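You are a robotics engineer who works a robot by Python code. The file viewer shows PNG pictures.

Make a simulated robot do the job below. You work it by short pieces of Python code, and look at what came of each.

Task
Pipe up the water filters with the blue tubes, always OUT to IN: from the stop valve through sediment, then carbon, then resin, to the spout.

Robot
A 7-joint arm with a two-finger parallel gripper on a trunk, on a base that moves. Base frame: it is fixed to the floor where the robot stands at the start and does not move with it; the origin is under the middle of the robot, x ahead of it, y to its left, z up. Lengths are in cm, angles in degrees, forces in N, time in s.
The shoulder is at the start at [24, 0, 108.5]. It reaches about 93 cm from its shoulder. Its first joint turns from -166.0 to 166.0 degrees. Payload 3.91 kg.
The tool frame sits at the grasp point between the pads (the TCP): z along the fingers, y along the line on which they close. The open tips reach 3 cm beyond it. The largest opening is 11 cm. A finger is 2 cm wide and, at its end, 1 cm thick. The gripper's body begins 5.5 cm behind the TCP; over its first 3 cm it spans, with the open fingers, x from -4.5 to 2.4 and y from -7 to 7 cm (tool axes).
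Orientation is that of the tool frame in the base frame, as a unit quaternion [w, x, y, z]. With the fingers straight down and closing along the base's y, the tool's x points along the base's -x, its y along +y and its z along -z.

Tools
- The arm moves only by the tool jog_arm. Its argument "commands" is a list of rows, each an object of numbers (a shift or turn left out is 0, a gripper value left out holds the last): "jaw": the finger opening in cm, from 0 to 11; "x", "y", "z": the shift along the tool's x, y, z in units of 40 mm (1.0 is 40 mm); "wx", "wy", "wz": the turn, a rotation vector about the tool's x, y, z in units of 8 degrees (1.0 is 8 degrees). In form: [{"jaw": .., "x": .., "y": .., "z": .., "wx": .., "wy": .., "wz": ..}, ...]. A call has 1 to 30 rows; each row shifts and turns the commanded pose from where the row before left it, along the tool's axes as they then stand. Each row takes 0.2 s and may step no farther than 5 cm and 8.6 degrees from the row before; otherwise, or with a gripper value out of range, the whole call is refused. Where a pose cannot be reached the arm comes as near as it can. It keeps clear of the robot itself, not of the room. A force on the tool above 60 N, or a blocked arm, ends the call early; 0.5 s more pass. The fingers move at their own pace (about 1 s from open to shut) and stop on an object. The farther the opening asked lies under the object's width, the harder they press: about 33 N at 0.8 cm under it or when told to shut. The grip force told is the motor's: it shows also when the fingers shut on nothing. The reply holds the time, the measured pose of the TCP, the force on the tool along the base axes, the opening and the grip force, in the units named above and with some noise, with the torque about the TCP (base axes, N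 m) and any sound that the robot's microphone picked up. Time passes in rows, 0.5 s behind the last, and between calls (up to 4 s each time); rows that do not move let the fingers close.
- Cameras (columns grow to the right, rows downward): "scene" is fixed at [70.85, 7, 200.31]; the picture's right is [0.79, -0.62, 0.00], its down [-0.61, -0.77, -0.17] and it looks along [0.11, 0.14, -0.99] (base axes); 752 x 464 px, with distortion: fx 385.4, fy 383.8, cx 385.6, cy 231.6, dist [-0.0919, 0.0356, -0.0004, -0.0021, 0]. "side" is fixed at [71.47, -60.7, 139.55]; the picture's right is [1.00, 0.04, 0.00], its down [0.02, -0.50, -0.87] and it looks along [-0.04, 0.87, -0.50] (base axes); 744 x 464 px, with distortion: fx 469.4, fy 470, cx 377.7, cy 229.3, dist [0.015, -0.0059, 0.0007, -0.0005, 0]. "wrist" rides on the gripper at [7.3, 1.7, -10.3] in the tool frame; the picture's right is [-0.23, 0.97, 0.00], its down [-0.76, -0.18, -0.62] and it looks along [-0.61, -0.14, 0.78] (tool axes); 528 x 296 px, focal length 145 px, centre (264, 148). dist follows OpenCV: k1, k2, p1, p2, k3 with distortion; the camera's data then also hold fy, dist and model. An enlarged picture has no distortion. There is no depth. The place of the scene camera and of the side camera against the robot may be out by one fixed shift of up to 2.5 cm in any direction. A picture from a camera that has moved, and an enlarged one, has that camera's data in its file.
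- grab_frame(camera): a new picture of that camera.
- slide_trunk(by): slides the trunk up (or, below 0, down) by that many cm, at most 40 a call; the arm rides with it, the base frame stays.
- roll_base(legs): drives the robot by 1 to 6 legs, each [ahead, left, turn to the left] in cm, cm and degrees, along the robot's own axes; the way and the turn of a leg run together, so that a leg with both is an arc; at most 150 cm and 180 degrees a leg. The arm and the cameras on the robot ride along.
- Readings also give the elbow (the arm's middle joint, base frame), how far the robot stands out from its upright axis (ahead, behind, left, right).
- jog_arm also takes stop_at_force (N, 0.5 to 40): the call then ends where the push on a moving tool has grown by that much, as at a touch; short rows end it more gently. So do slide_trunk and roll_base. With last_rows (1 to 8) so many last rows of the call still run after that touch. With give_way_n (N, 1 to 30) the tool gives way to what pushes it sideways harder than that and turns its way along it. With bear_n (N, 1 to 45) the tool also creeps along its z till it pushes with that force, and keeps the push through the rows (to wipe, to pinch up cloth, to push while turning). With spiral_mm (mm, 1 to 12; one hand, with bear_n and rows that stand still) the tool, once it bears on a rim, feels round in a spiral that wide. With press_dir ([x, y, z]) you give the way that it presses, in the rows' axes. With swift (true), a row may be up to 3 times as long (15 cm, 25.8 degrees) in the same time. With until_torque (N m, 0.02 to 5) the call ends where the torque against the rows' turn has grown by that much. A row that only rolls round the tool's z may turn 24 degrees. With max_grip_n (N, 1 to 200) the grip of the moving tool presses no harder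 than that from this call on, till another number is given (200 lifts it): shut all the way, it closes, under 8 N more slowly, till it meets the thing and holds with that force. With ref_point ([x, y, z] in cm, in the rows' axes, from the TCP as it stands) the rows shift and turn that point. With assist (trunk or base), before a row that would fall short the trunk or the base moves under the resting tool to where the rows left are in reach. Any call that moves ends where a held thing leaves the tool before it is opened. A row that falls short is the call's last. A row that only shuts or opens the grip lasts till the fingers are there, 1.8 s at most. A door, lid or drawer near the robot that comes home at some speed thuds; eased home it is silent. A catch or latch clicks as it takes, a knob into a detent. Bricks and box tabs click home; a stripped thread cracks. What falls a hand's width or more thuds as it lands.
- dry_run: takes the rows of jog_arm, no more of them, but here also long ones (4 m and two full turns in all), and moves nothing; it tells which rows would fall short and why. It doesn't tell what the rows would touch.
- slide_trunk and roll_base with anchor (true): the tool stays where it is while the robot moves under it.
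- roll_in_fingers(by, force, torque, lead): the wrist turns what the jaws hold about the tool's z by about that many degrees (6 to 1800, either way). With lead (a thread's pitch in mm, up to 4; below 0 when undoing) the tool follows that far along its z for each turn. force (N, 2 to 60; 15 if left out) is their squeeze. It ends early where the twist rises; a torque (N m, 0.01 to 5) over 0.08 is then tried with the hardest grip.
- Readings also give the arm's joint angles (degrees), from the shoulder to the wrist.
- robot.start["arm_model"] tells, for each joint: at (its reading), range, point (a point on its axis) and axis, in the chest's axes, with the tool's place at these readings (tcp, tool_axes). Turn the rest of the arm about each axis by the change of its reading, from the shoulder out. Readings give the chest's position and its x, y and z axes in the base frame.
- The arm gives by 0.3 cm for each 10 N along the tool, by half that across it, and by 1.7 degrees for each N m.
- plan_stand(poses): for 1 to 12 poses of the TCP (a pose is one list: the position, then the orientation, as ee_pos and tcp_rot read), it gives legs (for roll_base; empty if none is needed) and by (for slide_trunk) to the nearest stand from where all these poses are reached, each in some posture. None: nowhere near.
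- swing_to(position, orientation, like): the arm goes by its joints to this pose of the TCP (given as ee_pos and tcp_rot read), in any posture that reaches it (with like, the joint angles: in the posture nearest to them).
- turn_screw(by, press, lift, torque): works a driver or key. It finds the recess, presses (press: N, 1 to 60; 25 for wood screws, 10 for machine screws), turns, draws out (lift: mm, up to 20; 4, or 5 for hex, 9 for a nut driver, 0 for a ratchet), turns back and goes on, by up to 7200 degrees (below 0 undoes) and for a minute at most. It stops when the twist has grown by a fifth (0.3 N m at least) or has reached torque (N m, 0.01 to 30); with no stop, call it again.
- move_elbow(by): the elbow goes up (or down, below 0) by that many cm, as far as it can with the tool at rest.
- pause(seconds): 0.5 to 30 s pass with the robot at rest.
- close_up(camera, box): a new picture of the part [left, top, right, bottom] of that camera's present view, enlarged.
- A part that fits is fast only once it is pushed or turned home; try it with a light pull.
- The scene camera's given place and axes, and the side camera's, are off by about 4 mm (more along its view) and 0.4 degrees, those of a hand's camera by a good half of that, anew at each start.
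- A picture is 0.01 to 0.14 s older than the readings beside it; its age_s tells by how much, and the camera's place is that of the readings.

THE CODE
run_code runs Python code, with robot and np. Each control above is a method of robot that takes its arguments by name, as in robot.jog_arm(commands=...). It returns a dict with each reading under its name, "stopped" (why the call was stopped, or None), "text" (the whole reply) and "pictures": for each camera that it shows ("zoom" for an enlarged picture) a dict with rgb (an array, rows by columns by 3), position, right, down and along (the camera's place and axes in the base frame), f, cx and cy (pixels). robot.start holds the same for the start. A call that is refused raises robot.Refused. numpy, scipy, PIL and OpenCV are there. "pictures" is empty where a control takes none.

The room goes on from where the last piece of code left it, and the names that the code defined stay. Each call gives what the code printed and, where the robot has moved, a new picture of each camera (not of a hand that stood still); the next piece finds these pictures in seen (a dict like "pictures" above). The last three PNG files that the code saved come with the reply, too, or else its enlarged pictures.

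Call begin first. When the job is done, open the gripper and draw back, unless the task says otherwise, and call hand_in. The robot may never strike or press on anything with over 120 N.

Request:
begin()

```text
The code runs in /workdir/runs/start0.
clock: 0.0
ee_pos: [53.05, -16.29, 122.08]
tcp_rot: [0.0, 0.0, 1.0, 0.0]
ft_force: [0.5, -0.1, 0.6]
wrist_torque: [-0.04, 0.01, 0.01]
grip_width: 11.0
grip_force: 0.0
joint angles: [-33.9, 114.5, 50.2, 108.6, 50.3, 114.8, 87.2]
elbow: [51.84, 15.63, 125.2]
trunk travel left (down, up): [-60.0, 8.2]
robot x, y, heading: [0.43, -0.18, -0.1]
stands out: [60.3, 34.0, 34.0, 34.0]
chest position: [14.07, -0.05, 108.47]
chest axes: [[1.0, 0.0, 0.0], [0.0, 1.0, 0.0], [0.0, 0.0, 1.0]]
at 0 s; pictures: scene, wrist, side
```

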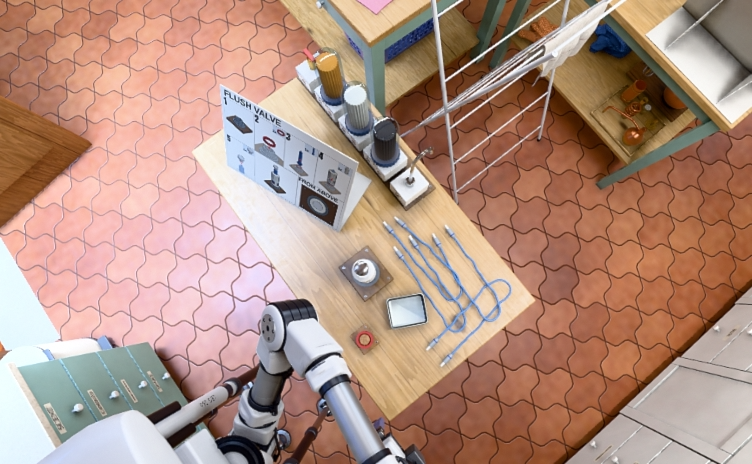

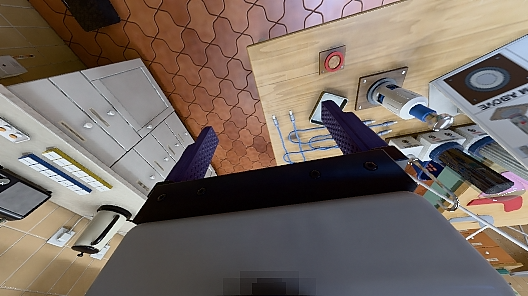

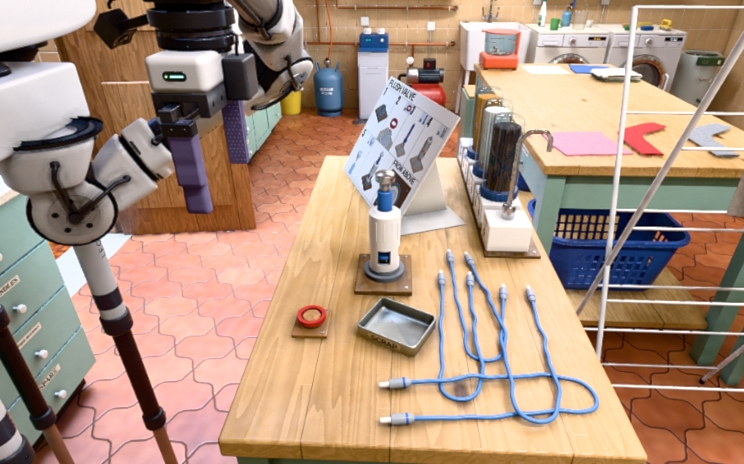

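```python
import numpy as np, cv2
from PIL import Image
print(robot.start.keys())
print(robot.start["arm_model"])
for k,v in robot.start["pictures"].items():
    print(k,{a:b for a,b in v.items() if a!='rgb'})
def save(p,name):
    Image.fromarray(np.asarray(p['rgb']).astype(np.uint8)).save(name)
r=robot.close_up(camera="scene",box=[280,30,460,220]); save(r['pictures']['zoom'],'a.png'); z1=r['pictures']['zoom']
print(r['text']); print({a:b for a,b in z1.items() if a!='rgb'}, z1['rgb'].shape)
r=robot.close_up(camera="scene",box=[360,200,540,380]); save(r['pictures']['zoom'],'b.png'); z2=r['pictures']['zoom']
r=robot.close_up(camera="side",box=[420,80,580,270]); save(r['pictures']['zoom'],'c.png'); z3=r['pictures']['zoom']
```

```text
dict_keys(['stopped', 'text', 'clock', 'ee_pos', 'tcp_rot', 'ft_force', 'wrist_torque', 'grip_width', 'grip_force', 'joint angles', 'elbow', 'trunk travel left (down, up)', 'robot x, y, heading', 'stands out', 'chest position', 'chest axes', 'pictures', 'arm_model'])
{'at': [-33.9, 114.54, 50.18, 108.62, 50.31, 114.78, 87.23], 'range': [[-164.0, 164.0], [-66.0, 124.0], [-147.0, 147.0], [2.0, 147.0], [-164.0, 164.0], [-115.0, 115.0], [-172.0, 172.0]], 'point': [[10.0, 0.0, 10.0], [10.0, 0.0, 0.0], [18.15, 5.48, 4.49], [37.91, 15.49, 17.01], [40.16, 5.86, 23.89], [39.08, -16.34, 34.15], [39.08, -16.34, 27.15]], 'axis': [[0.0, 0.0, -1.0], [0.5578, -0.83, 0.0], [0.755, 0.5074, 0.4154], [0.622, -0.3536, -0.6987], [-0.0443, -0.9067, 0.4194], [0.9988, -0.0488, -0.0001], [-0.0001, -0.0004, -1.0]], 'slides': [False, False, False, False, False, False, False], 'tcp': [39.07, -16.34, 13.65], 'tool_axes': [[-1.0, 0.0005, 0.0001], [0.0005, 1.0, -0.0004], [-0.0001, -0.0004, -1.0]]}
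scene {'position': array([ 70.85,   7.  , 200.31]), 'right': array([ 0.7859, -0.6184,  0.    ]), 'down': array([-0.6092, -0.7742, -0.1718]), 'along': array([ 0.1062,  0.135 , -0.9851]), 'f': 385.4, 'cx': 385.6, 'cy': 231.6, 'fy': 383.8, 'dist': array([-0.0919,  0.0356, -0.0004, -0.0021,  0.    ]), 'model': 'radial', 'age_s': 0.077}
wrist {'position': array([ 45.8 , -14.62, 132.32]), 'right': array([2.276e-01, 9.737e-01, 3.000e-04]), 'down': array([ 0.7609, -0.1779,  0.624 ]), 'along': array([ 0.6076, -0.1418, -0.7815]), 'f': 145.4, 'cx': 264.0, 'cy': 148.0, 'age_s': 0.045}
side {'position': array([ 71.47, -60.7 , 139.55]), 'right': array([0.9992, 0.0412, 0.    ]), 'down': array([ 0.0205, -0.4966, -0.8678]), 'along': array([-0.0357,  0.867 , -0.497 ]), 'f': 469.4, 'cx': 377.7, 'cy': 229.3, 'fy': 470.0, 'dist': array([ 0.015 , -0.0059,  0.0007, -0.0005,  0.    ]), 'model': 'radial', 'age_s': 0.072}
2.34 times; it has an f, cx and cy of its own
{'position': array([ 70.85,   7.  , 200.31]), 'right': array([ 0.7859, -0.6184,  0.    ]), 'down': array([-0.6092, -0.7742, -0.1718]), 'along': array([ 0.1062,  0.135 , -0.9851]), 'f': 900.3, 'cx': 412.8, 'cy': 486.1, 'age_s': 0.077} (459, 752, 3)
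at 0 s; pictures: a.png, b.png, c.png
```

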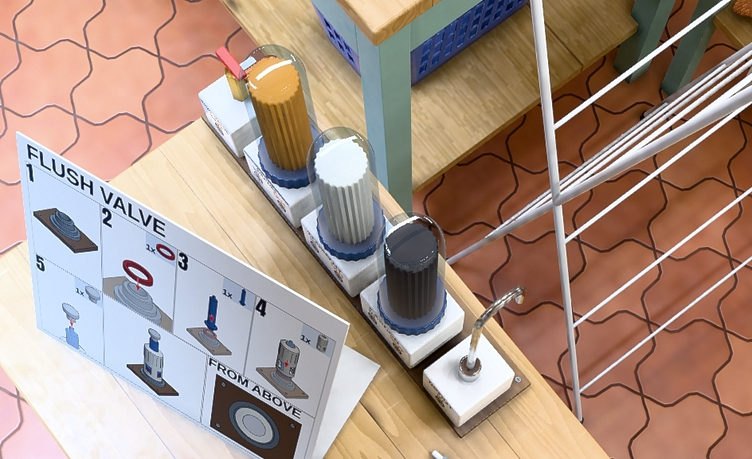

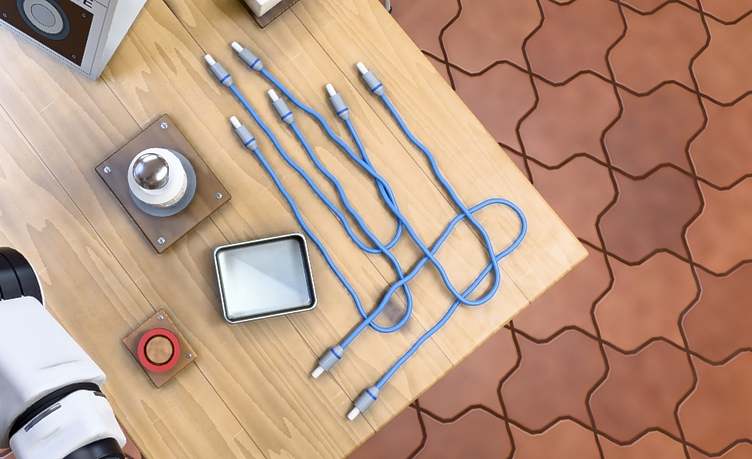

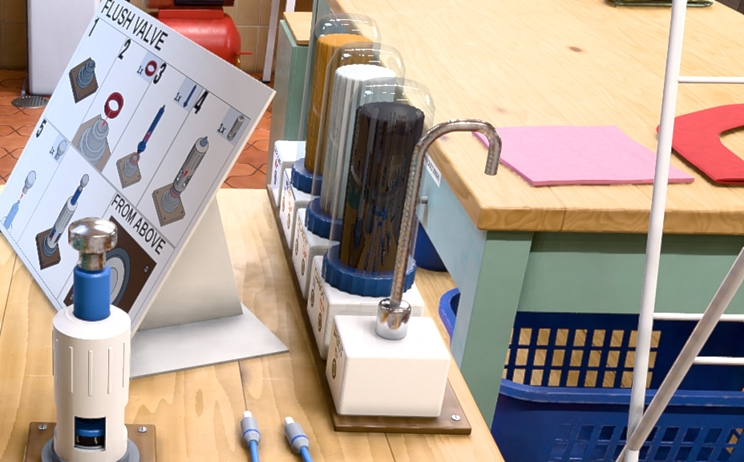

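```python
def ray(p,u,v):
    if 'dist' in p and p.get('dist') is not None:
        K=np.array([[p['f'],0,p['cx']],[0,p.get('fy',p['f']),p['cy']],[0,0,1.]])
        xy=cv2.undistortPoints(np.array([[[u,v]]],float),K,np.array(p['dist'],float))[0,0]
    else:
        xy=np.array([(u-p['cx'])/p['f'],(v-p['cy'])/p.get('fy',p['f'])])
    d=np.array(p['along'])+xy[0]*np.array(p['right'])+xy[1]*np.array(p['down'])
    return np.array(p['position'],float),d/np.linalg.norm(d)
def onz(p,u,v,z):
    o,d=ray(p,u,v); return o+d*(z-o[2])/d[2]
def tri(*obs):
    A=np.zeros((3,3));b=np.zeros(3);R=[]
    for p,u,v in obs:
        o,d=ray(p,u,v);M=np.eye(3)-np.outer(d,d);A+=M;b+=M@o;R.append((o,M))
    x=np.linalg.solve(A,b)
    return x,[round(float(np.linalg.norm(M@(x-o))),2) for o,M in R]
def proj(p,X):
    d=np.array(X,float)-np.array(p['position'])
    c=np.array([d@p['right'],d@p['down'],d@p['along']])
    if 'dist' in p and p.get('dist') is not None:
        K=np.array([[p['f'],0,p['cx']],[0,p.get('fy',p['f']),p['cy']],[0,0,1.]])
        return cv2.projectPoints(c.reshape(1,3),np.zeros(3),np.zeros(3),K,np.array(p['dist'],float))[0][0,0]
    return np.array([p['cx']+p['f']*c[0]/c[2],p['cy']+p.get('fy',p['f'])*c[1]/c[2]])
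np.set_printoptions(precision=2,suppress=True)
S0=robot.start['pictures']['scene'];D0=robot.start['pictures']['side'];W0=robot.start['pictures']['wrist']
print('table corner near right',tri((S0,535,300),(D0,646,459)))
print('table corner near left',tri((S0,390,420),(D0,219,443)))
print('table corner far left',tri((S0,192,153),(D0,326,156)))
print('card top right',tri((z1,349,323),(z3,275,91)))
print('card top left',tri((S0,220,85),(D0,391,77)))
print('card foot corner',tri((z1,380,366),(z3,289,350)))
print('base plate corner',tri((z1,460,437),(z3,334,428)))
print('base plate corner',tri((z1,530,382),(z3,471,429)))
r=robot.close_up(camera="side",box=[360,230,620,440]); save(r['pictures']['zoom'],'a.png'); z4=r['pictures']['zoom']
r=robot.close_up(camera="scene",box=[290,50,400,190]); save(r['pictures']['zoom'],'b.png'); z5=r['pictures']['zoom']
r=robot.close_up(camera="side",box=[440,130,540,260]); save(r['pictures']['zoom'],'c.png'); z6=r['pictures']['zoom']
```

```text
table corner near right (array([105.15, -21.35,  83.9 ]), [0.76, 0.76])
table corner near left (array([ 49.6 , -21.49,  84.14]), [0.68, 0.68])
table corner far left (array([49.54, 81.84, 84.66]), [0.64, 0.64])
card top right (array([ 85.31,  36.89, 111.03]), [0.59, 0.59])
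card top left (array([ 70.18,  76.28, 110.8 ]), [0.57, 0.57])
card foot corner (array([89.22, 38.36, 84.78]), [0.69, 0.69])
base plate corner (array([91.47, 24.19, 84.91]), [0.74, 0.74])
base plate corner (array([103.37,  24.31,  85.08]), [0.77, 0.77])
at 0 s; pictures: a.png, b.png, c.png
```

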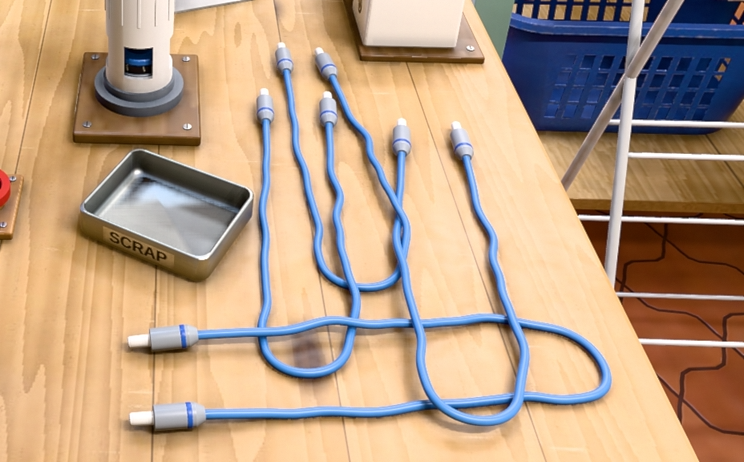

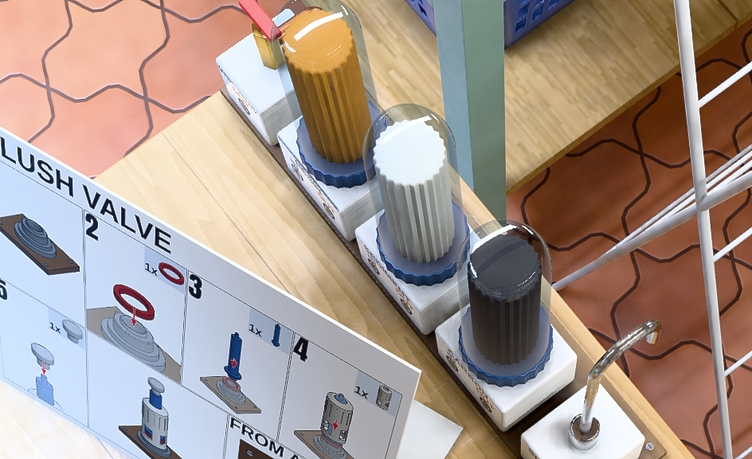

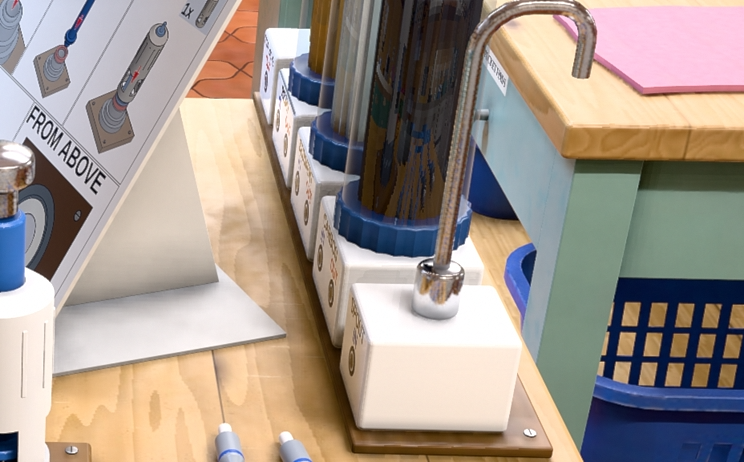

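```python
r=robot.close_up(camera="side",box=[60,0,340,230]); save(r['pictures']['zoom'],'a.png'); z7=r['pictures']['zoom']
r=robot.close_up(camera="side",box=[330,60,490,250]); save(r['pictures']['zoom'],'b.png'); z8=r['pictures']['zoom']
r=robot.close_up(camera="scene",box=[180,70,400,250]); save(r['pictures']['zoom'],'c.png'); z9=r['pictures']['zoom']
for s in (-1,1):
    print(proj(z7,[53.05,-16.29+s*5.5,122.08-3]))
print('strut foot',onz(z6,218,280,84.8),onz(z6,60,305,84.8))
print('card bottom right',onz(S0,340,229,84.6))
print('green cabinet', onz(S0,150,343,85),onz(S0,20,366,85),onz(S0,150,343,70))
```

```text
[371.02 419.1 ]
[441.8  330.85]
strut foot [84.61 45.96 84.8 ] [73.32 41.71 84.8 ]
card bottom right [72.88 32.1  84.6 ]
green cabinet [ 7.06 39.58 85.  ] [-28.79  58.32  85.  ] [-1.23 43.82 70.  ]
at 0 s; pictures: a.png, b.png, c.png
```

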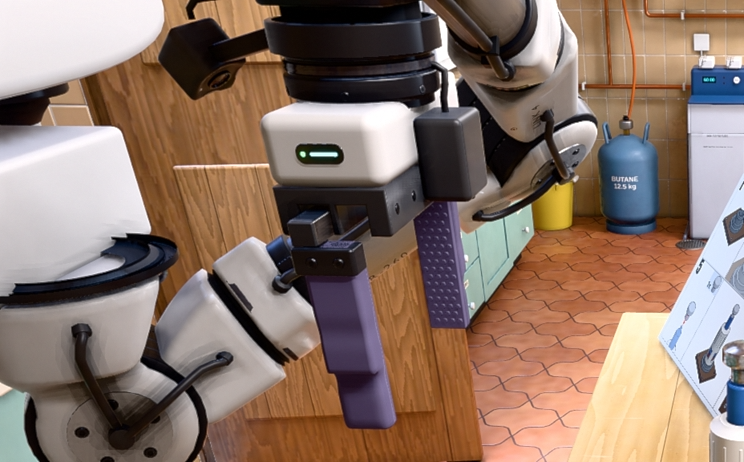

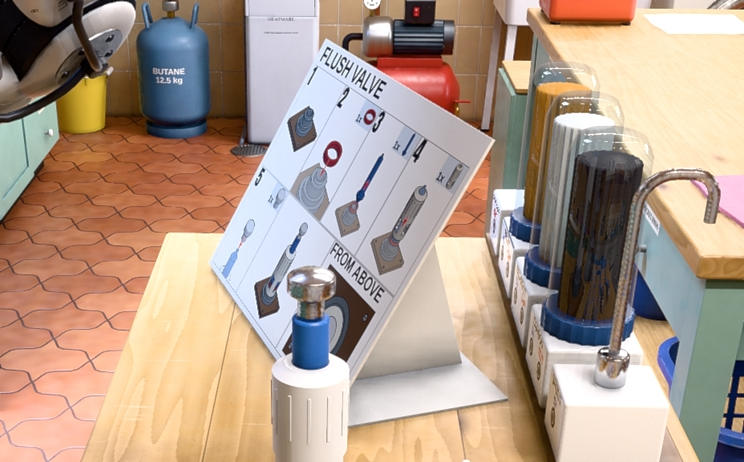

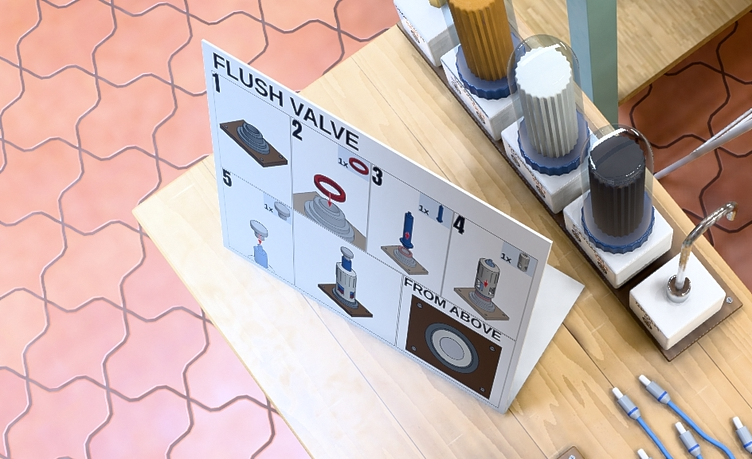

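```python
from scipy.spatial.transform import Rotation as Rot, Slerp
def q2R(q): return Rot.from_quat([q[1],q[2],q[3],q[0]]).as_matrix()
def R2q(R):
    q=Rot.from_matrix(R).as_quat(); return [float(q[3]),float(q[0]),float(q[1]),float(q[2])]
ST={}
def upd(r):
    global ST
    if 'ee_pos' in r: ST=r
    return r
def brief(r=None):
    r=r or ST
    print('pos',np.array(r['ee_pos']),'q',np.round(r['tcp_rot'],3).tolist(),'F',r['ft_force'],'T',r['wrist_torque'],'w',r['grip_width'],'gf',r['grip_force'],'stop',r['stopped'])
    print('   J',r['joint angles'],'elbow',r['elbow'],'base',r['robot x, y, heading'],'chest',r['chest position'],'t',r['clock'])
def pose(): return np.array(ST['ee_pos'],float),q2R(ST['tcp_rot'])
def rows_to(p0,R0,p1,R1,step=3.0,ang=6.0,jaw=None):
    p1=np.array(p1,float)
    rv=Rot.from_matrix(R0.T@R1).as_rotvec()
    n=max(1,int(np.ceil(max(np.linalg.norm(p1-p0)/step,np.degrees(np.linalg.norm(rv))/ang))))
    rows=[];R=R0.copy()
    for i in range(n):
        d=R.T@((p1-p0)/n)/4.0; w=np.degrees(rv)/n/8.0
        row=dict(x=float(d[0]),y=float(d[1]),z=float(d[2]),wx=float(w[0]),wy=float(w[1]),wz=float(w[2]))
        if jaw is not None: row['jaw']=jaw
        rows.append(row); R=R@Rot.from_rotvec(rv/n).as_matrix()
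    return rows
AM=robot.start['arm_model']
def fk(J,chest=None,caxes=None):
    pts=[np.array(p,float) for p in AM['point']];ax=[np.array(a,float) for a in AM['axis']]
    T=np.eye(4);out=[];axs=[]
    for i in range(7):
        out.append(T[:3,:3]@pts[i]+T[:3,3]);axs.append(T[:3,:3]@ax[i])
        Ri=Rot.from_rotvec(ax[i]/np.linalg.norm(ax[i])*np.radians(J[i]-AM['at'][i])).as_matrix()
        Ti=np.eye(4);Ti[:3,:3]=Ri;Ti[:3,3]=pts[i]-Ri@pts[i];T=T@Ti
    tcp=T[:3,:3]@np.array(AM['tcp'])+T[:3,3];R=T[:3,:3]@np.array(AM['tool_axes']).T
    if chest is None: chest=ST['chest position'];caxes=ST['chest axes']
    C=np.array(caxes,float).T;c=np.array(chest,float)
    return C@tcp+c,C@R,np.array([C@o+c for o in out]),np.array([C@a for a in axs])
upd(robot.start)
print(fk(ST['joint angles']))
r=upd(robot.roll_base(legs=[[9,25,0]]));print(r['text'])
print(fk(ST['joint angles'])[0])
```

```text
(array([ 53.16, -16.38, 122.11]), array([[-1., -0., -0.],
       [-0.,  1., -0.],
       [ 0., -0., -1.]]), array([[ 24.07,  -0.05, 118.47],
       [ 24.07,  -0.05, 108.47],
       [ 32.22,   5.43, 112.95],
       [ 51.99,  15.45, 125.46],
       [ 54.25,   5.82, 132.34],
       [ 53.19, -16.38, 142.61],
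       [ 53.18, -16.38, 135.61]]), array([[ 0.  ,  0.  , -1.  ],
       [ 0.56, -0.83,  0.  ],
       [ 0.76,  0.51,  0.41],
       [ 0.62, -0.35, -0.7 ],
       [-0.04, -0.91,  0.42],
       [ 1.  , -0.05, -0.  ],
       [-0.  , -0.  , -1.  ]]))
clock: 2.7
ee_pos: [62.09, 8.88, 122.29]
tcp_rot: [0.0, 0.004, 1.0, 0.0]
ft_force: [-0.5, -0.4, -0.3]
wrist_torque: [0.0, -0.02, -0.06]
grip_width: 11.0
grip_force: 0.2
joint angles: [-33.9, 114.5, 50.2, 108.6, 50.3, 114.8, 87.2]
elbow: [60.85, 40.65, 125.62]
trunk travel left (down, up): [-60.0, 8.2]
robot x, y, heading: [9.2, 25.69, -0.1]
stands out: [60.3, 34.0, 34.0, 34.0]
chest position: [23.11, 25.52, 108.52]
chest axes: [[1.0, -0.0058, 0.0002], [0.0058, 1.0, 0.0002], [-0.0002, -0.0002, 1.0]]
[ 62.1    8.96 122.16]
at 3 s; pictures: scene, wrist, side
```

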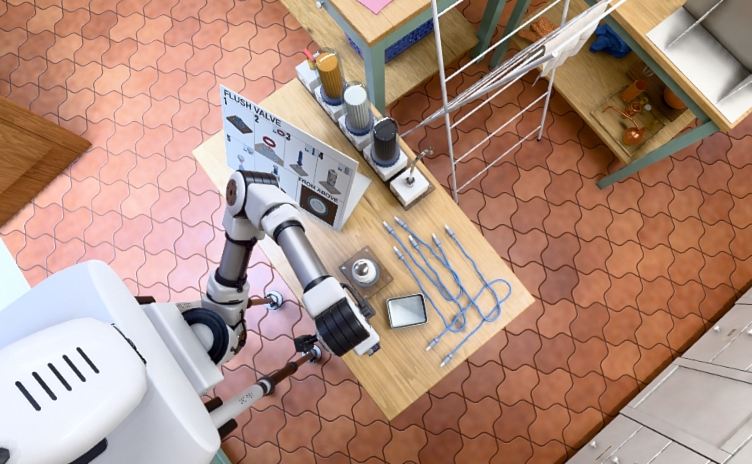

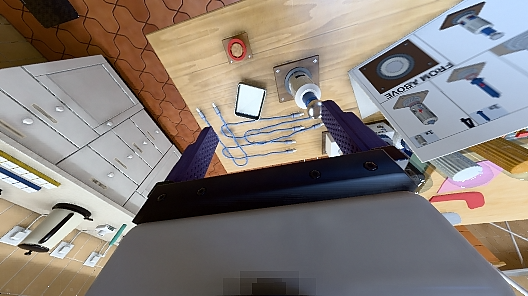

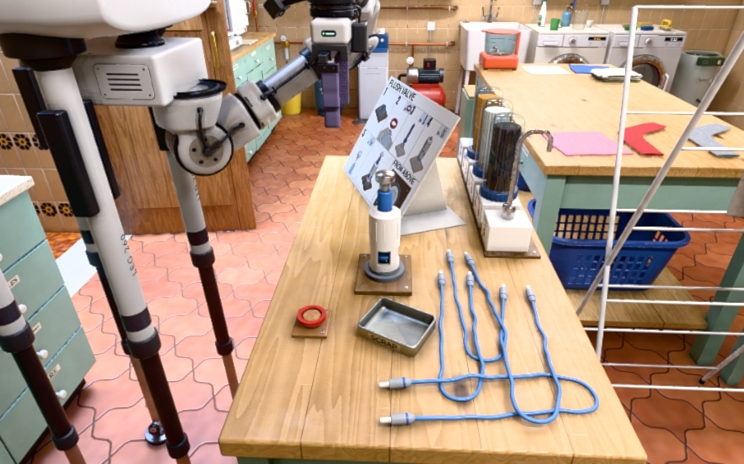

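```python
RD=np.array([[-1,0,0],[0,1,0],[0,0,-1.]])
def Rx(a): return Rot.from_euler('x',a,degrees=True).as_matrix()
def Ry(a): return Rot.from_euler('y',a,degrees=True).as_matrix()
def Rz(a): return Rot.from_euler('z',a,degrees=True).as_matrix()
def go(p,R=None,step=3.0,ang=6.0,jaw=None,quiet=False,**kw):
    p0,R0=pose()
    if R is None: R=R0
    rows=rows_to(p0,R0,p,R,step,ang,jaw)
    while rows:
        r=upd(robot.jog_arm(commands=rows[:30],**kw)); rows=rows[30:]
        if r['stopped']: break
    if not quiet or r['stopped']: brief(r)
    return r
def dry(p,R):
    p0,R0=pose(); r=robot.dry_run(commands=rows_to(p0,R0,p,R,4.5,8)[:30]); print(r['text'])
r=upd(robot.slide_trunk(by=7.5)); brief()
dry([82,40,124],RD)
dry([80,60,124],RD)
```

```text
pos [ 62.06   8.88 129.57] q [0.0, 0.002, 1.0, 0.0] F [0.2, 0.4, 0.0] T [0.02, 0.0, 0.0] w 11.0 gf 0.1 stop None
   J [-33.8, 114.7, 50.1, 108.3, 50.2, 115.0, 87.3] elbow [61.26, 40.87, 132.97] base [9.22, 25.73, -0.1] chest [23.12, 25.63, 115.73] t 4.2
every row is in reach
would fall short: row 13 (row 13: joint 6, 7 at its end (1 is at the shoulder); short by 4.3 cm and 0.0 degrees; another posture of the arm reaches the last pose; with assist the robot looks for a place from which the rows are in reach)
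at 4 s; pictures: scene, wrist, side
```

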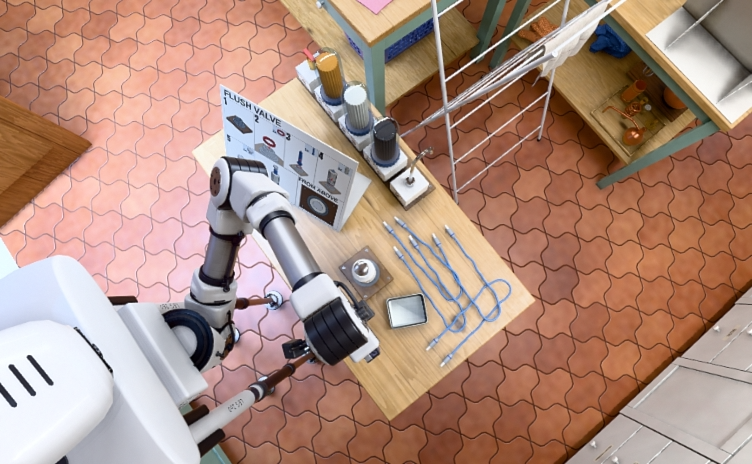

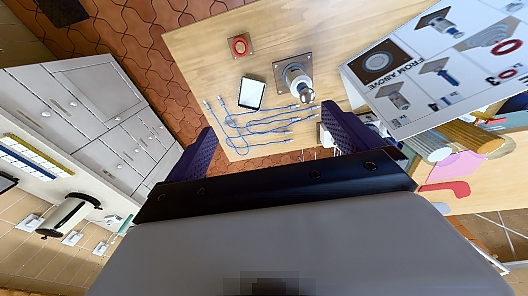

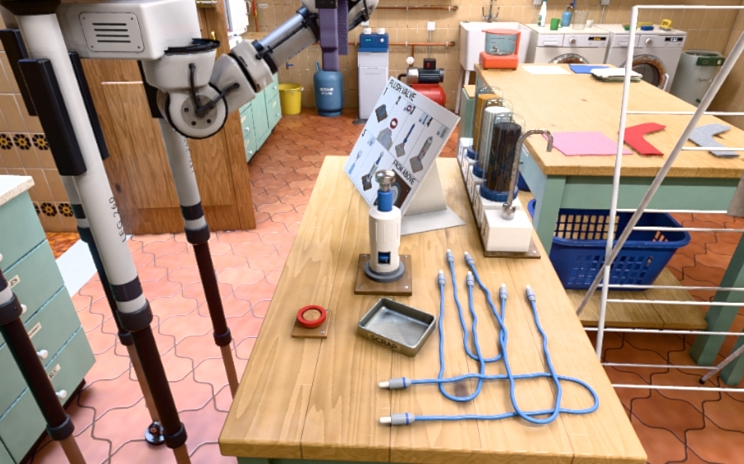

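```python
def cu(box,name=None,cam='wrist'):
    r=robot.close_up(camera=cam,box=[int(round(b)) for b in box]); p=r['pictures']['zoom']
    if name: save(p,name)
    return p
def grab(cam='wrist'):
    return robot.grab_frame(camera=cam)['pictures'][cam]
def cuat(X,half,name=None,cam='wrist',p=None):
    p=p or grab(cam); u,v=proj(p,X); H,W=p['rgb'].shape[:2]
    hw=half;hh=half*H/W
    u=min(max(u,hw),W-hw);v=min(max(v,hh),H-hh)
    return cu([u-hw,v-hh,u+hw,v+hh],name,cam)
r=go([86,38,121],RD)
w=grab()
w1=cuat([92.5,35,88],50,'a.png',p=w); w2=cuat([92.5,60,88],50,'b.png',p=w)
print(w1['rgb'].shape,w1['f'])
```

```text
pos [ 85.86  37.94 120.89] q [-0.001, 0.004, 1.0, 0.0] F [0.4, -0.8, -0.3] T [0.02, 0.04, -0.02] w 11.0 gf 0.1 stop None
   J [-55.4, 107.2, 71.3, 79.1, 75.4, 111.0, 150.8] elbow [54.83, 51.3, 127.76] base [9.22, 25.72, -0.1] chest [23.03, 25.35, 116.08] t 7.4
(296, 528, 3) 767.9
at 7 s; pictures: scene, wrist, side, a.png, b.png
```

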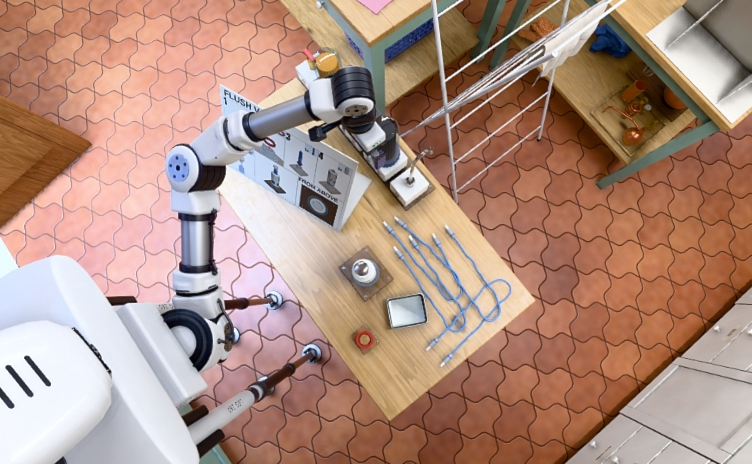

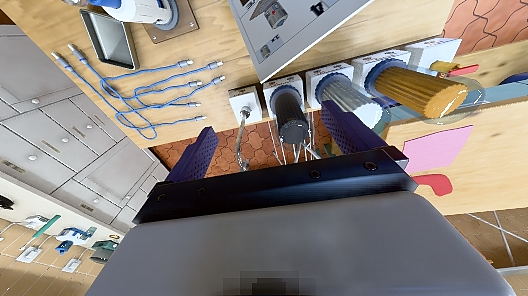

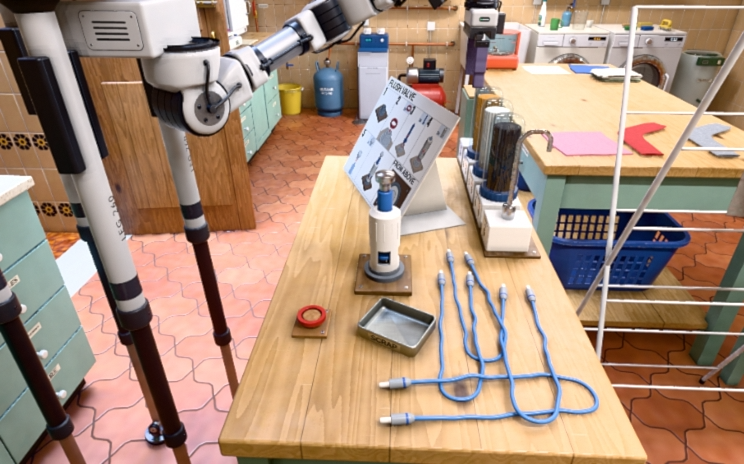

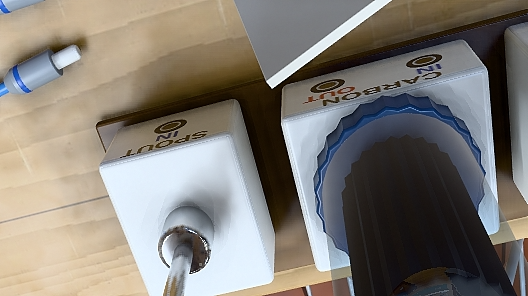

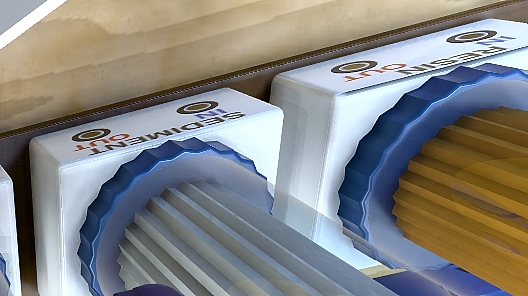

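```python
V={}
def keep(name,p):
    p=dict(p); p['tool']=pose(); V[name]=p; return p
keep('w1',w1);keep('w2',w2);keep('w0',w)
w3=keep('w3',cuat([92.5,75,88],44,'a.png',p=w))
r=go([82,33,117],Rz(15)@RD)
w=keep('x0',grab())
keep('x1',cuat([92.5,35,88],50,'b.png',p=w)); keep('x2',cuat([92.5,60,88],50,'c.png',p=w))
```

```text
pos [ 82.19  32.9  117.05] q [-0.002, -0.135, 0.991, 0.0] F [0.4, 0.5, 0.0] T [0.05, 0.0, -0.05] w 11.0 gf 0.1 stop None
   J [-59.6, 108.9, 75.2, 94.2, 69.4, 102.6, 124.8] elbow [53.13, 52.63, 128.55] base [9.22, 25.73, -0.1] chest [23.04, 25.46, 116.02] t 8.6
at 9 s; pictures: scene, wrist, side, a.png, b.png, c.png
```

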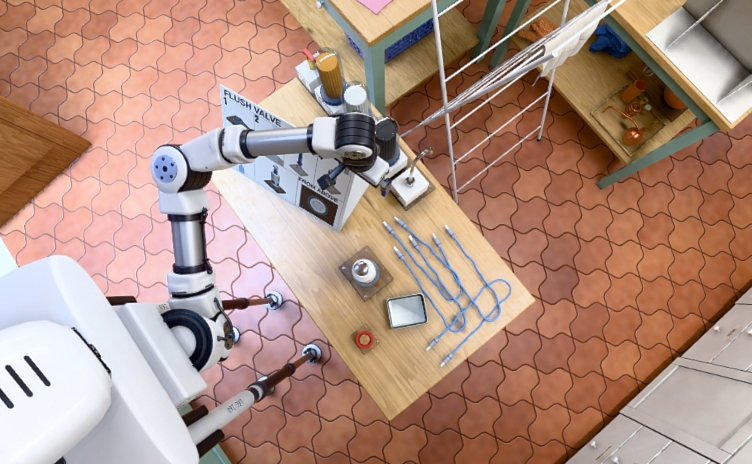

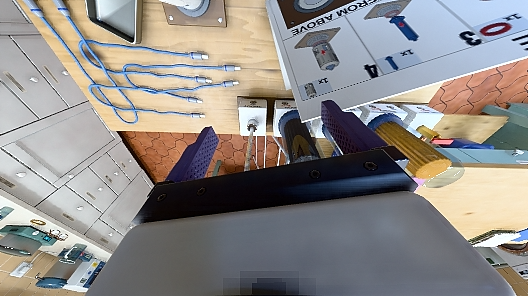

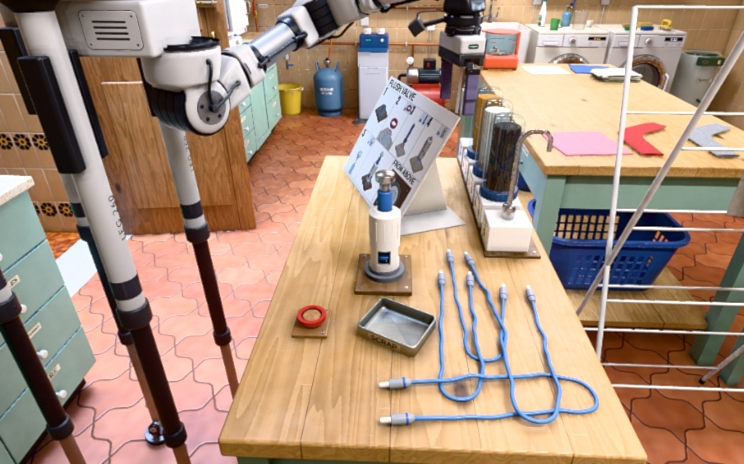

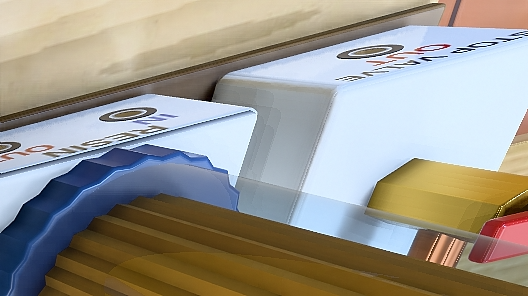

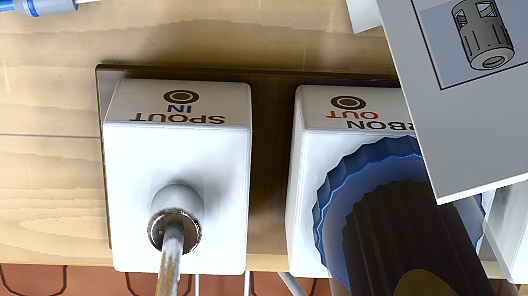

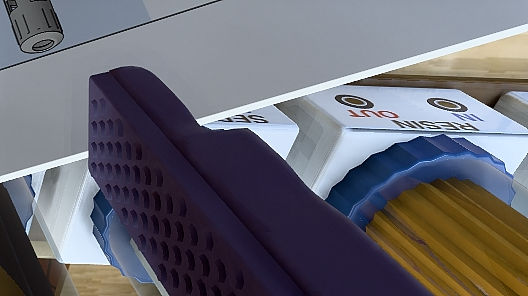

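```python
r=go([82,40,120],Rz(25)@RD,quiet=True)
dry([84,66,119],Rz(35)@RD)
r=go([84,66,119],Rz(35)@RD)
w=keep('y0',grab())
keep('y1',cuat([92.5,47,88],55,'a.png',p=w)); keep('y2',cuat([92.5,70,88],55,'b.png',p=w))
Image.fromarray(cv2.resize(w['rgb'],None,fx=2,fy=2,interpolation=cv2.INTER_CUBIC)).save('c.png')
```

```text
every row is in reach
pos [ 83.73  65.84 118.89] q [-0.001, -0.303, 0.953, 0.003] F [0.3, -0.5, 0.3] T [-0.01, 0.0, 0.01] w 11.0 gf 0.2 stop None
   J [-63.3, 108.2, 82.1, 46.5, 82.2, 108.2, 158.7] elbow [51.9, 54.32, 127.89] base [9.22, 25.72, -0.1] chest [23.03, 25.44, 116.03] t 12.1
at 12 s; pictures: scene, wrist, side, a.png, b.png, c.png
```

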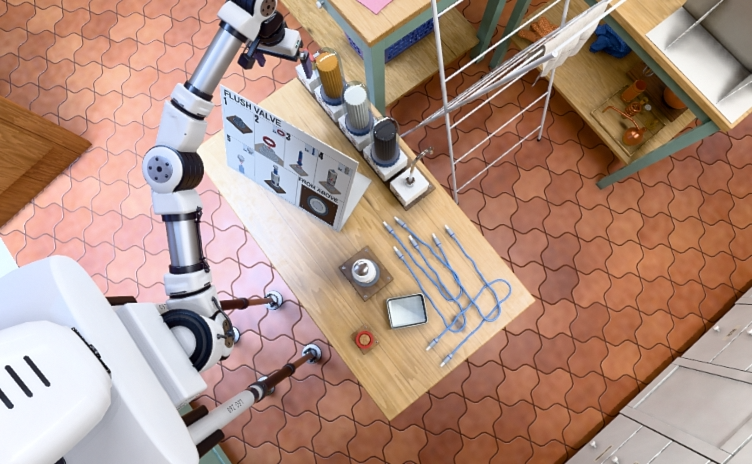

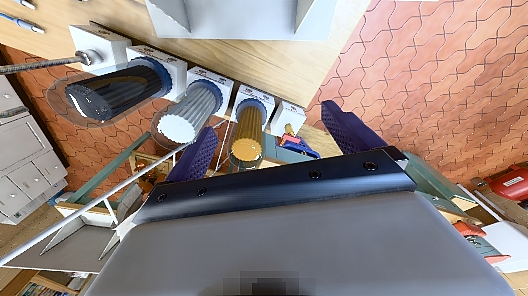

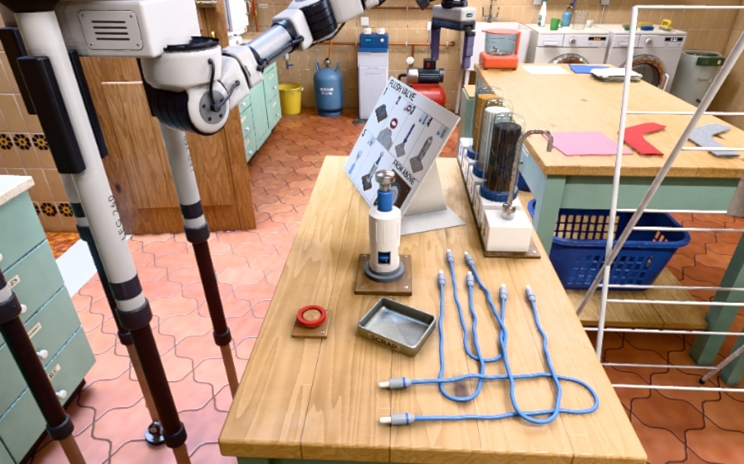

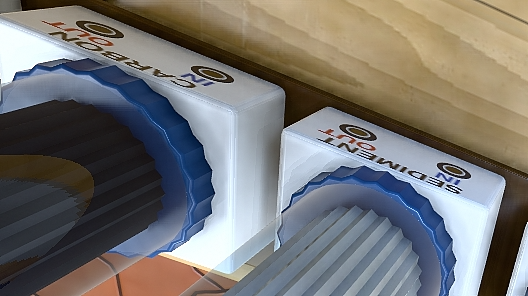

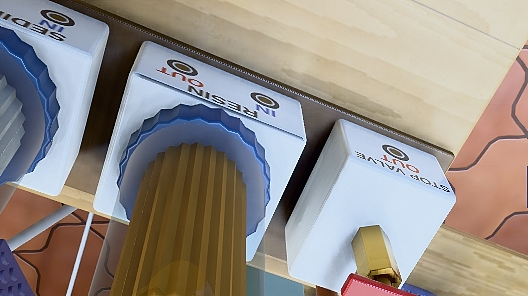

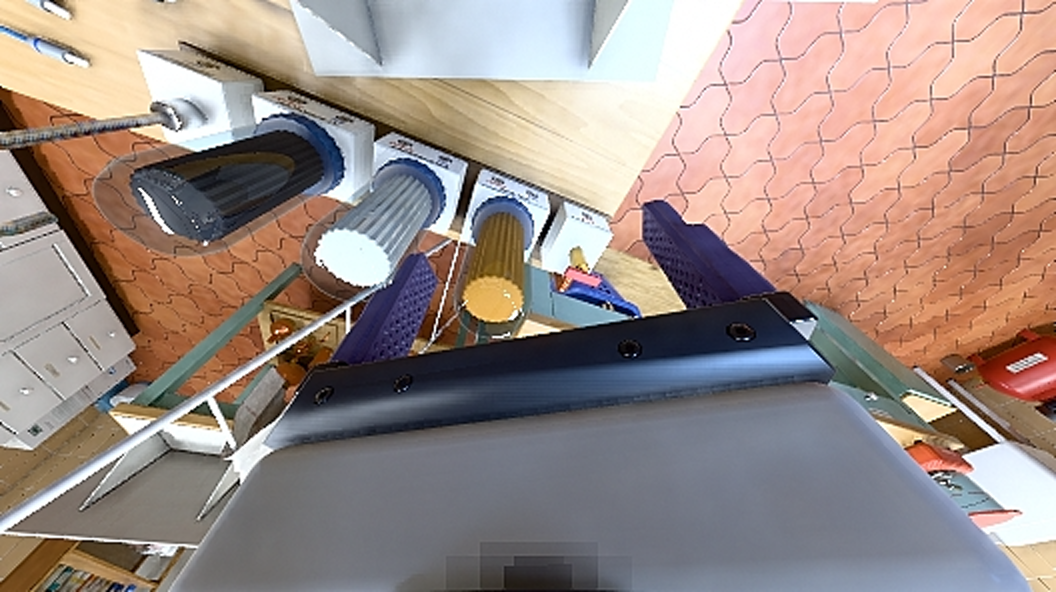

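```python
obs={
'spIN':[('w1',170.5,126.5),('x1',181,97)],
'cOUT':[('w1',327.5,86),('x1',348.5,102.5),('y1',99.5,29.5)],
'cIN':[('w1',424,61),('y1',212,74.5)],
'sOUT':[('w2',91.5,135),('y1',357.5,132)],
'sIN':[('w2',197.5,107.5),('y1',453.5,171),('y2',57,18)],
'rOUT':[('w2',353.5,66.5),('x2',353.5,101.5),('y2',182,67.5)],
'rIN':[('w2',471,36.5),('w3',128,114),('x2',447,104.5),('y2',264,100)],
'vOUT':[('w3',370,52),('y2',395,152.5)],
'cardTR':[('w1',271,86),('x1',437,204)],
'plateNL':[('w1',96,124),('x1',96,66)],
'plateFL':[('w3',445,4),('y2',455,154)],
}
P={}
for k,o in obs.items():
    x,e=tri(*[(V[n],u,v) for n,u,v in o]);P[k]=x;print(k,x,e)
print('foot corners',onz(V['y0'],317/2,75/2,84.3),onz(V['y0'],656/2,80/2,84.3),onz(V['x1'],354,33,84.3))
print('struts',onz(V['y0'],382/2,65/2,84.3),onz(V['y0'],589/2,68/2,84.3))
```

```text
spIN [90.24 30.24 87.15] [0.07, 0.07]
cOUT [89.98 39.15 87.84] [0.08, 0.14, 0.07]
cIN [90.  44.3 87.9] [0.0, 0.0]
sOUT [89.93 51.54 87.95] [0.01, 0.01]
sIN [89.92 56.68 87.93] [0.02, 0.01, 0.01]
rOUT [89.8  63.92 87.83] [0.04, 0.13, 0.09]
rIN [89.76 69.03 87.91] [0.05, 0.04, 0.16, 0.07]
vOUT [89.77 77.86 87.92] [0.01, 0.01]
cardTR [ 83.79  38.04 110.21] [0.04, 0.04]
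plateNL [89.92 25.25 83.89] [0.08, 0.08]
plateFL [89.35 82.74 84.96] [0.05, 0.05]
foot corners [87.38 39.54 84.3 ] [72.12 78.43 84.3 ] [87.31 39.52 84.3 ]
struts [83.39 46.81 84.3 ] [74.23 70.11 84.3 ]
at 12 s; pictures: none, as the robot has not moved
```

```python
go([82,40,121],Rz(25)@RD,quiet=True)
go([80,10,120],RD,quiet=True)
go([80,-3,106],RD,jaw=2.0)
robot.pause(seconds=1.0)
sd=grab('side')
keep('h1',cuat([80,-3,119],150,'a.png',cam='side',p=sd))
w=keep('t0',grab())
keep('t1',cuat([86,12,85],70,'b.png',p=w))
```

```text
pos [ 80.03  -3.14 106.35] q [-0.003, 0.0, 1.0, -0.001] F [0.2, 0.0, 0.2] T [-0.01, -0.04, 0.03] w 2.0 gf 0.1 stop None
   J [-15.3, 105.7, 89.8, 89.9, 74.0, 90.1, 105.0] elbow [67.52, 30.78, 125.82] base [9.22, 25.72, -0.1] chest [23.06, 25.49, 116.07] t 18.7
at 20 s; pictures: scene, wrist, side, a.png, b.png
```

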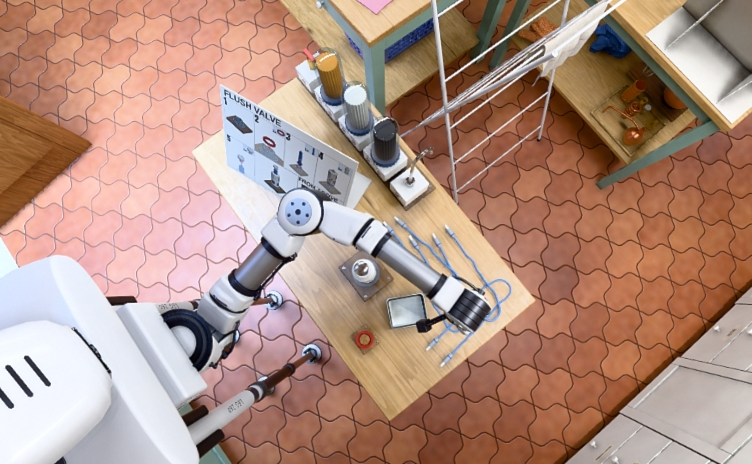

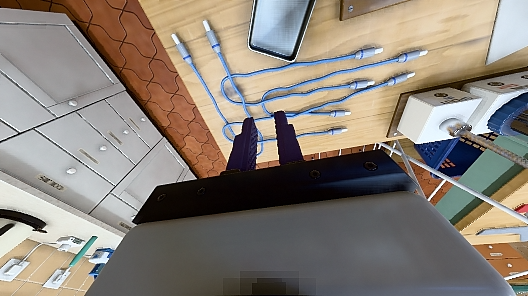

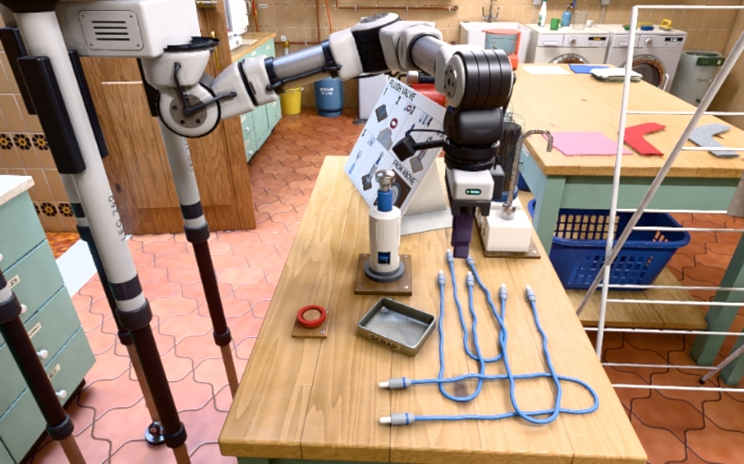

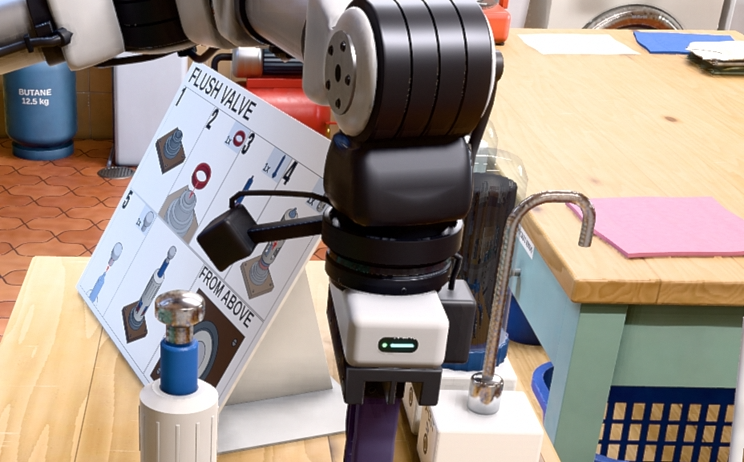

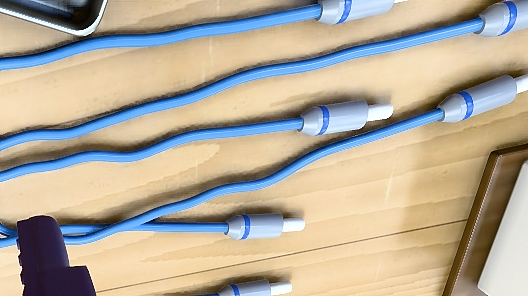

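```python
go([84,0,104],Rz(90)@RD)
sd=grab('side')
keep('h2',cuat([85,0,114],170,'a.png',cam='side',p=sd))
w=keep('t2',grab())
keep('t3',cuat([86,14,85],60,'b.png',p=w))
keep('t4',cuat([86,-8,85],110,'c.png',p=w))
print(V['h2']['f'])
```

```text
pos [ 84.07   0.04 103.68] q [-0.002, -0.704, 0.71, -0.002] F [-0.9, 1.1, -0.4] T [0.0, -0.02, 0.05] w 2.0 gf 0.1 stop None
   J [-16.9, 110.3, 99.7, 86.1, 68.8, 82.0, 24.1] elbow [66.74, 31.88, 127.84] base [9.22, 25.72, -0.1] chest [23.11, 25.51, 115.83] t 23.4
1019.8
at 23 s; pictures: scene, wrist, side, a.png, b.png, c.png
```

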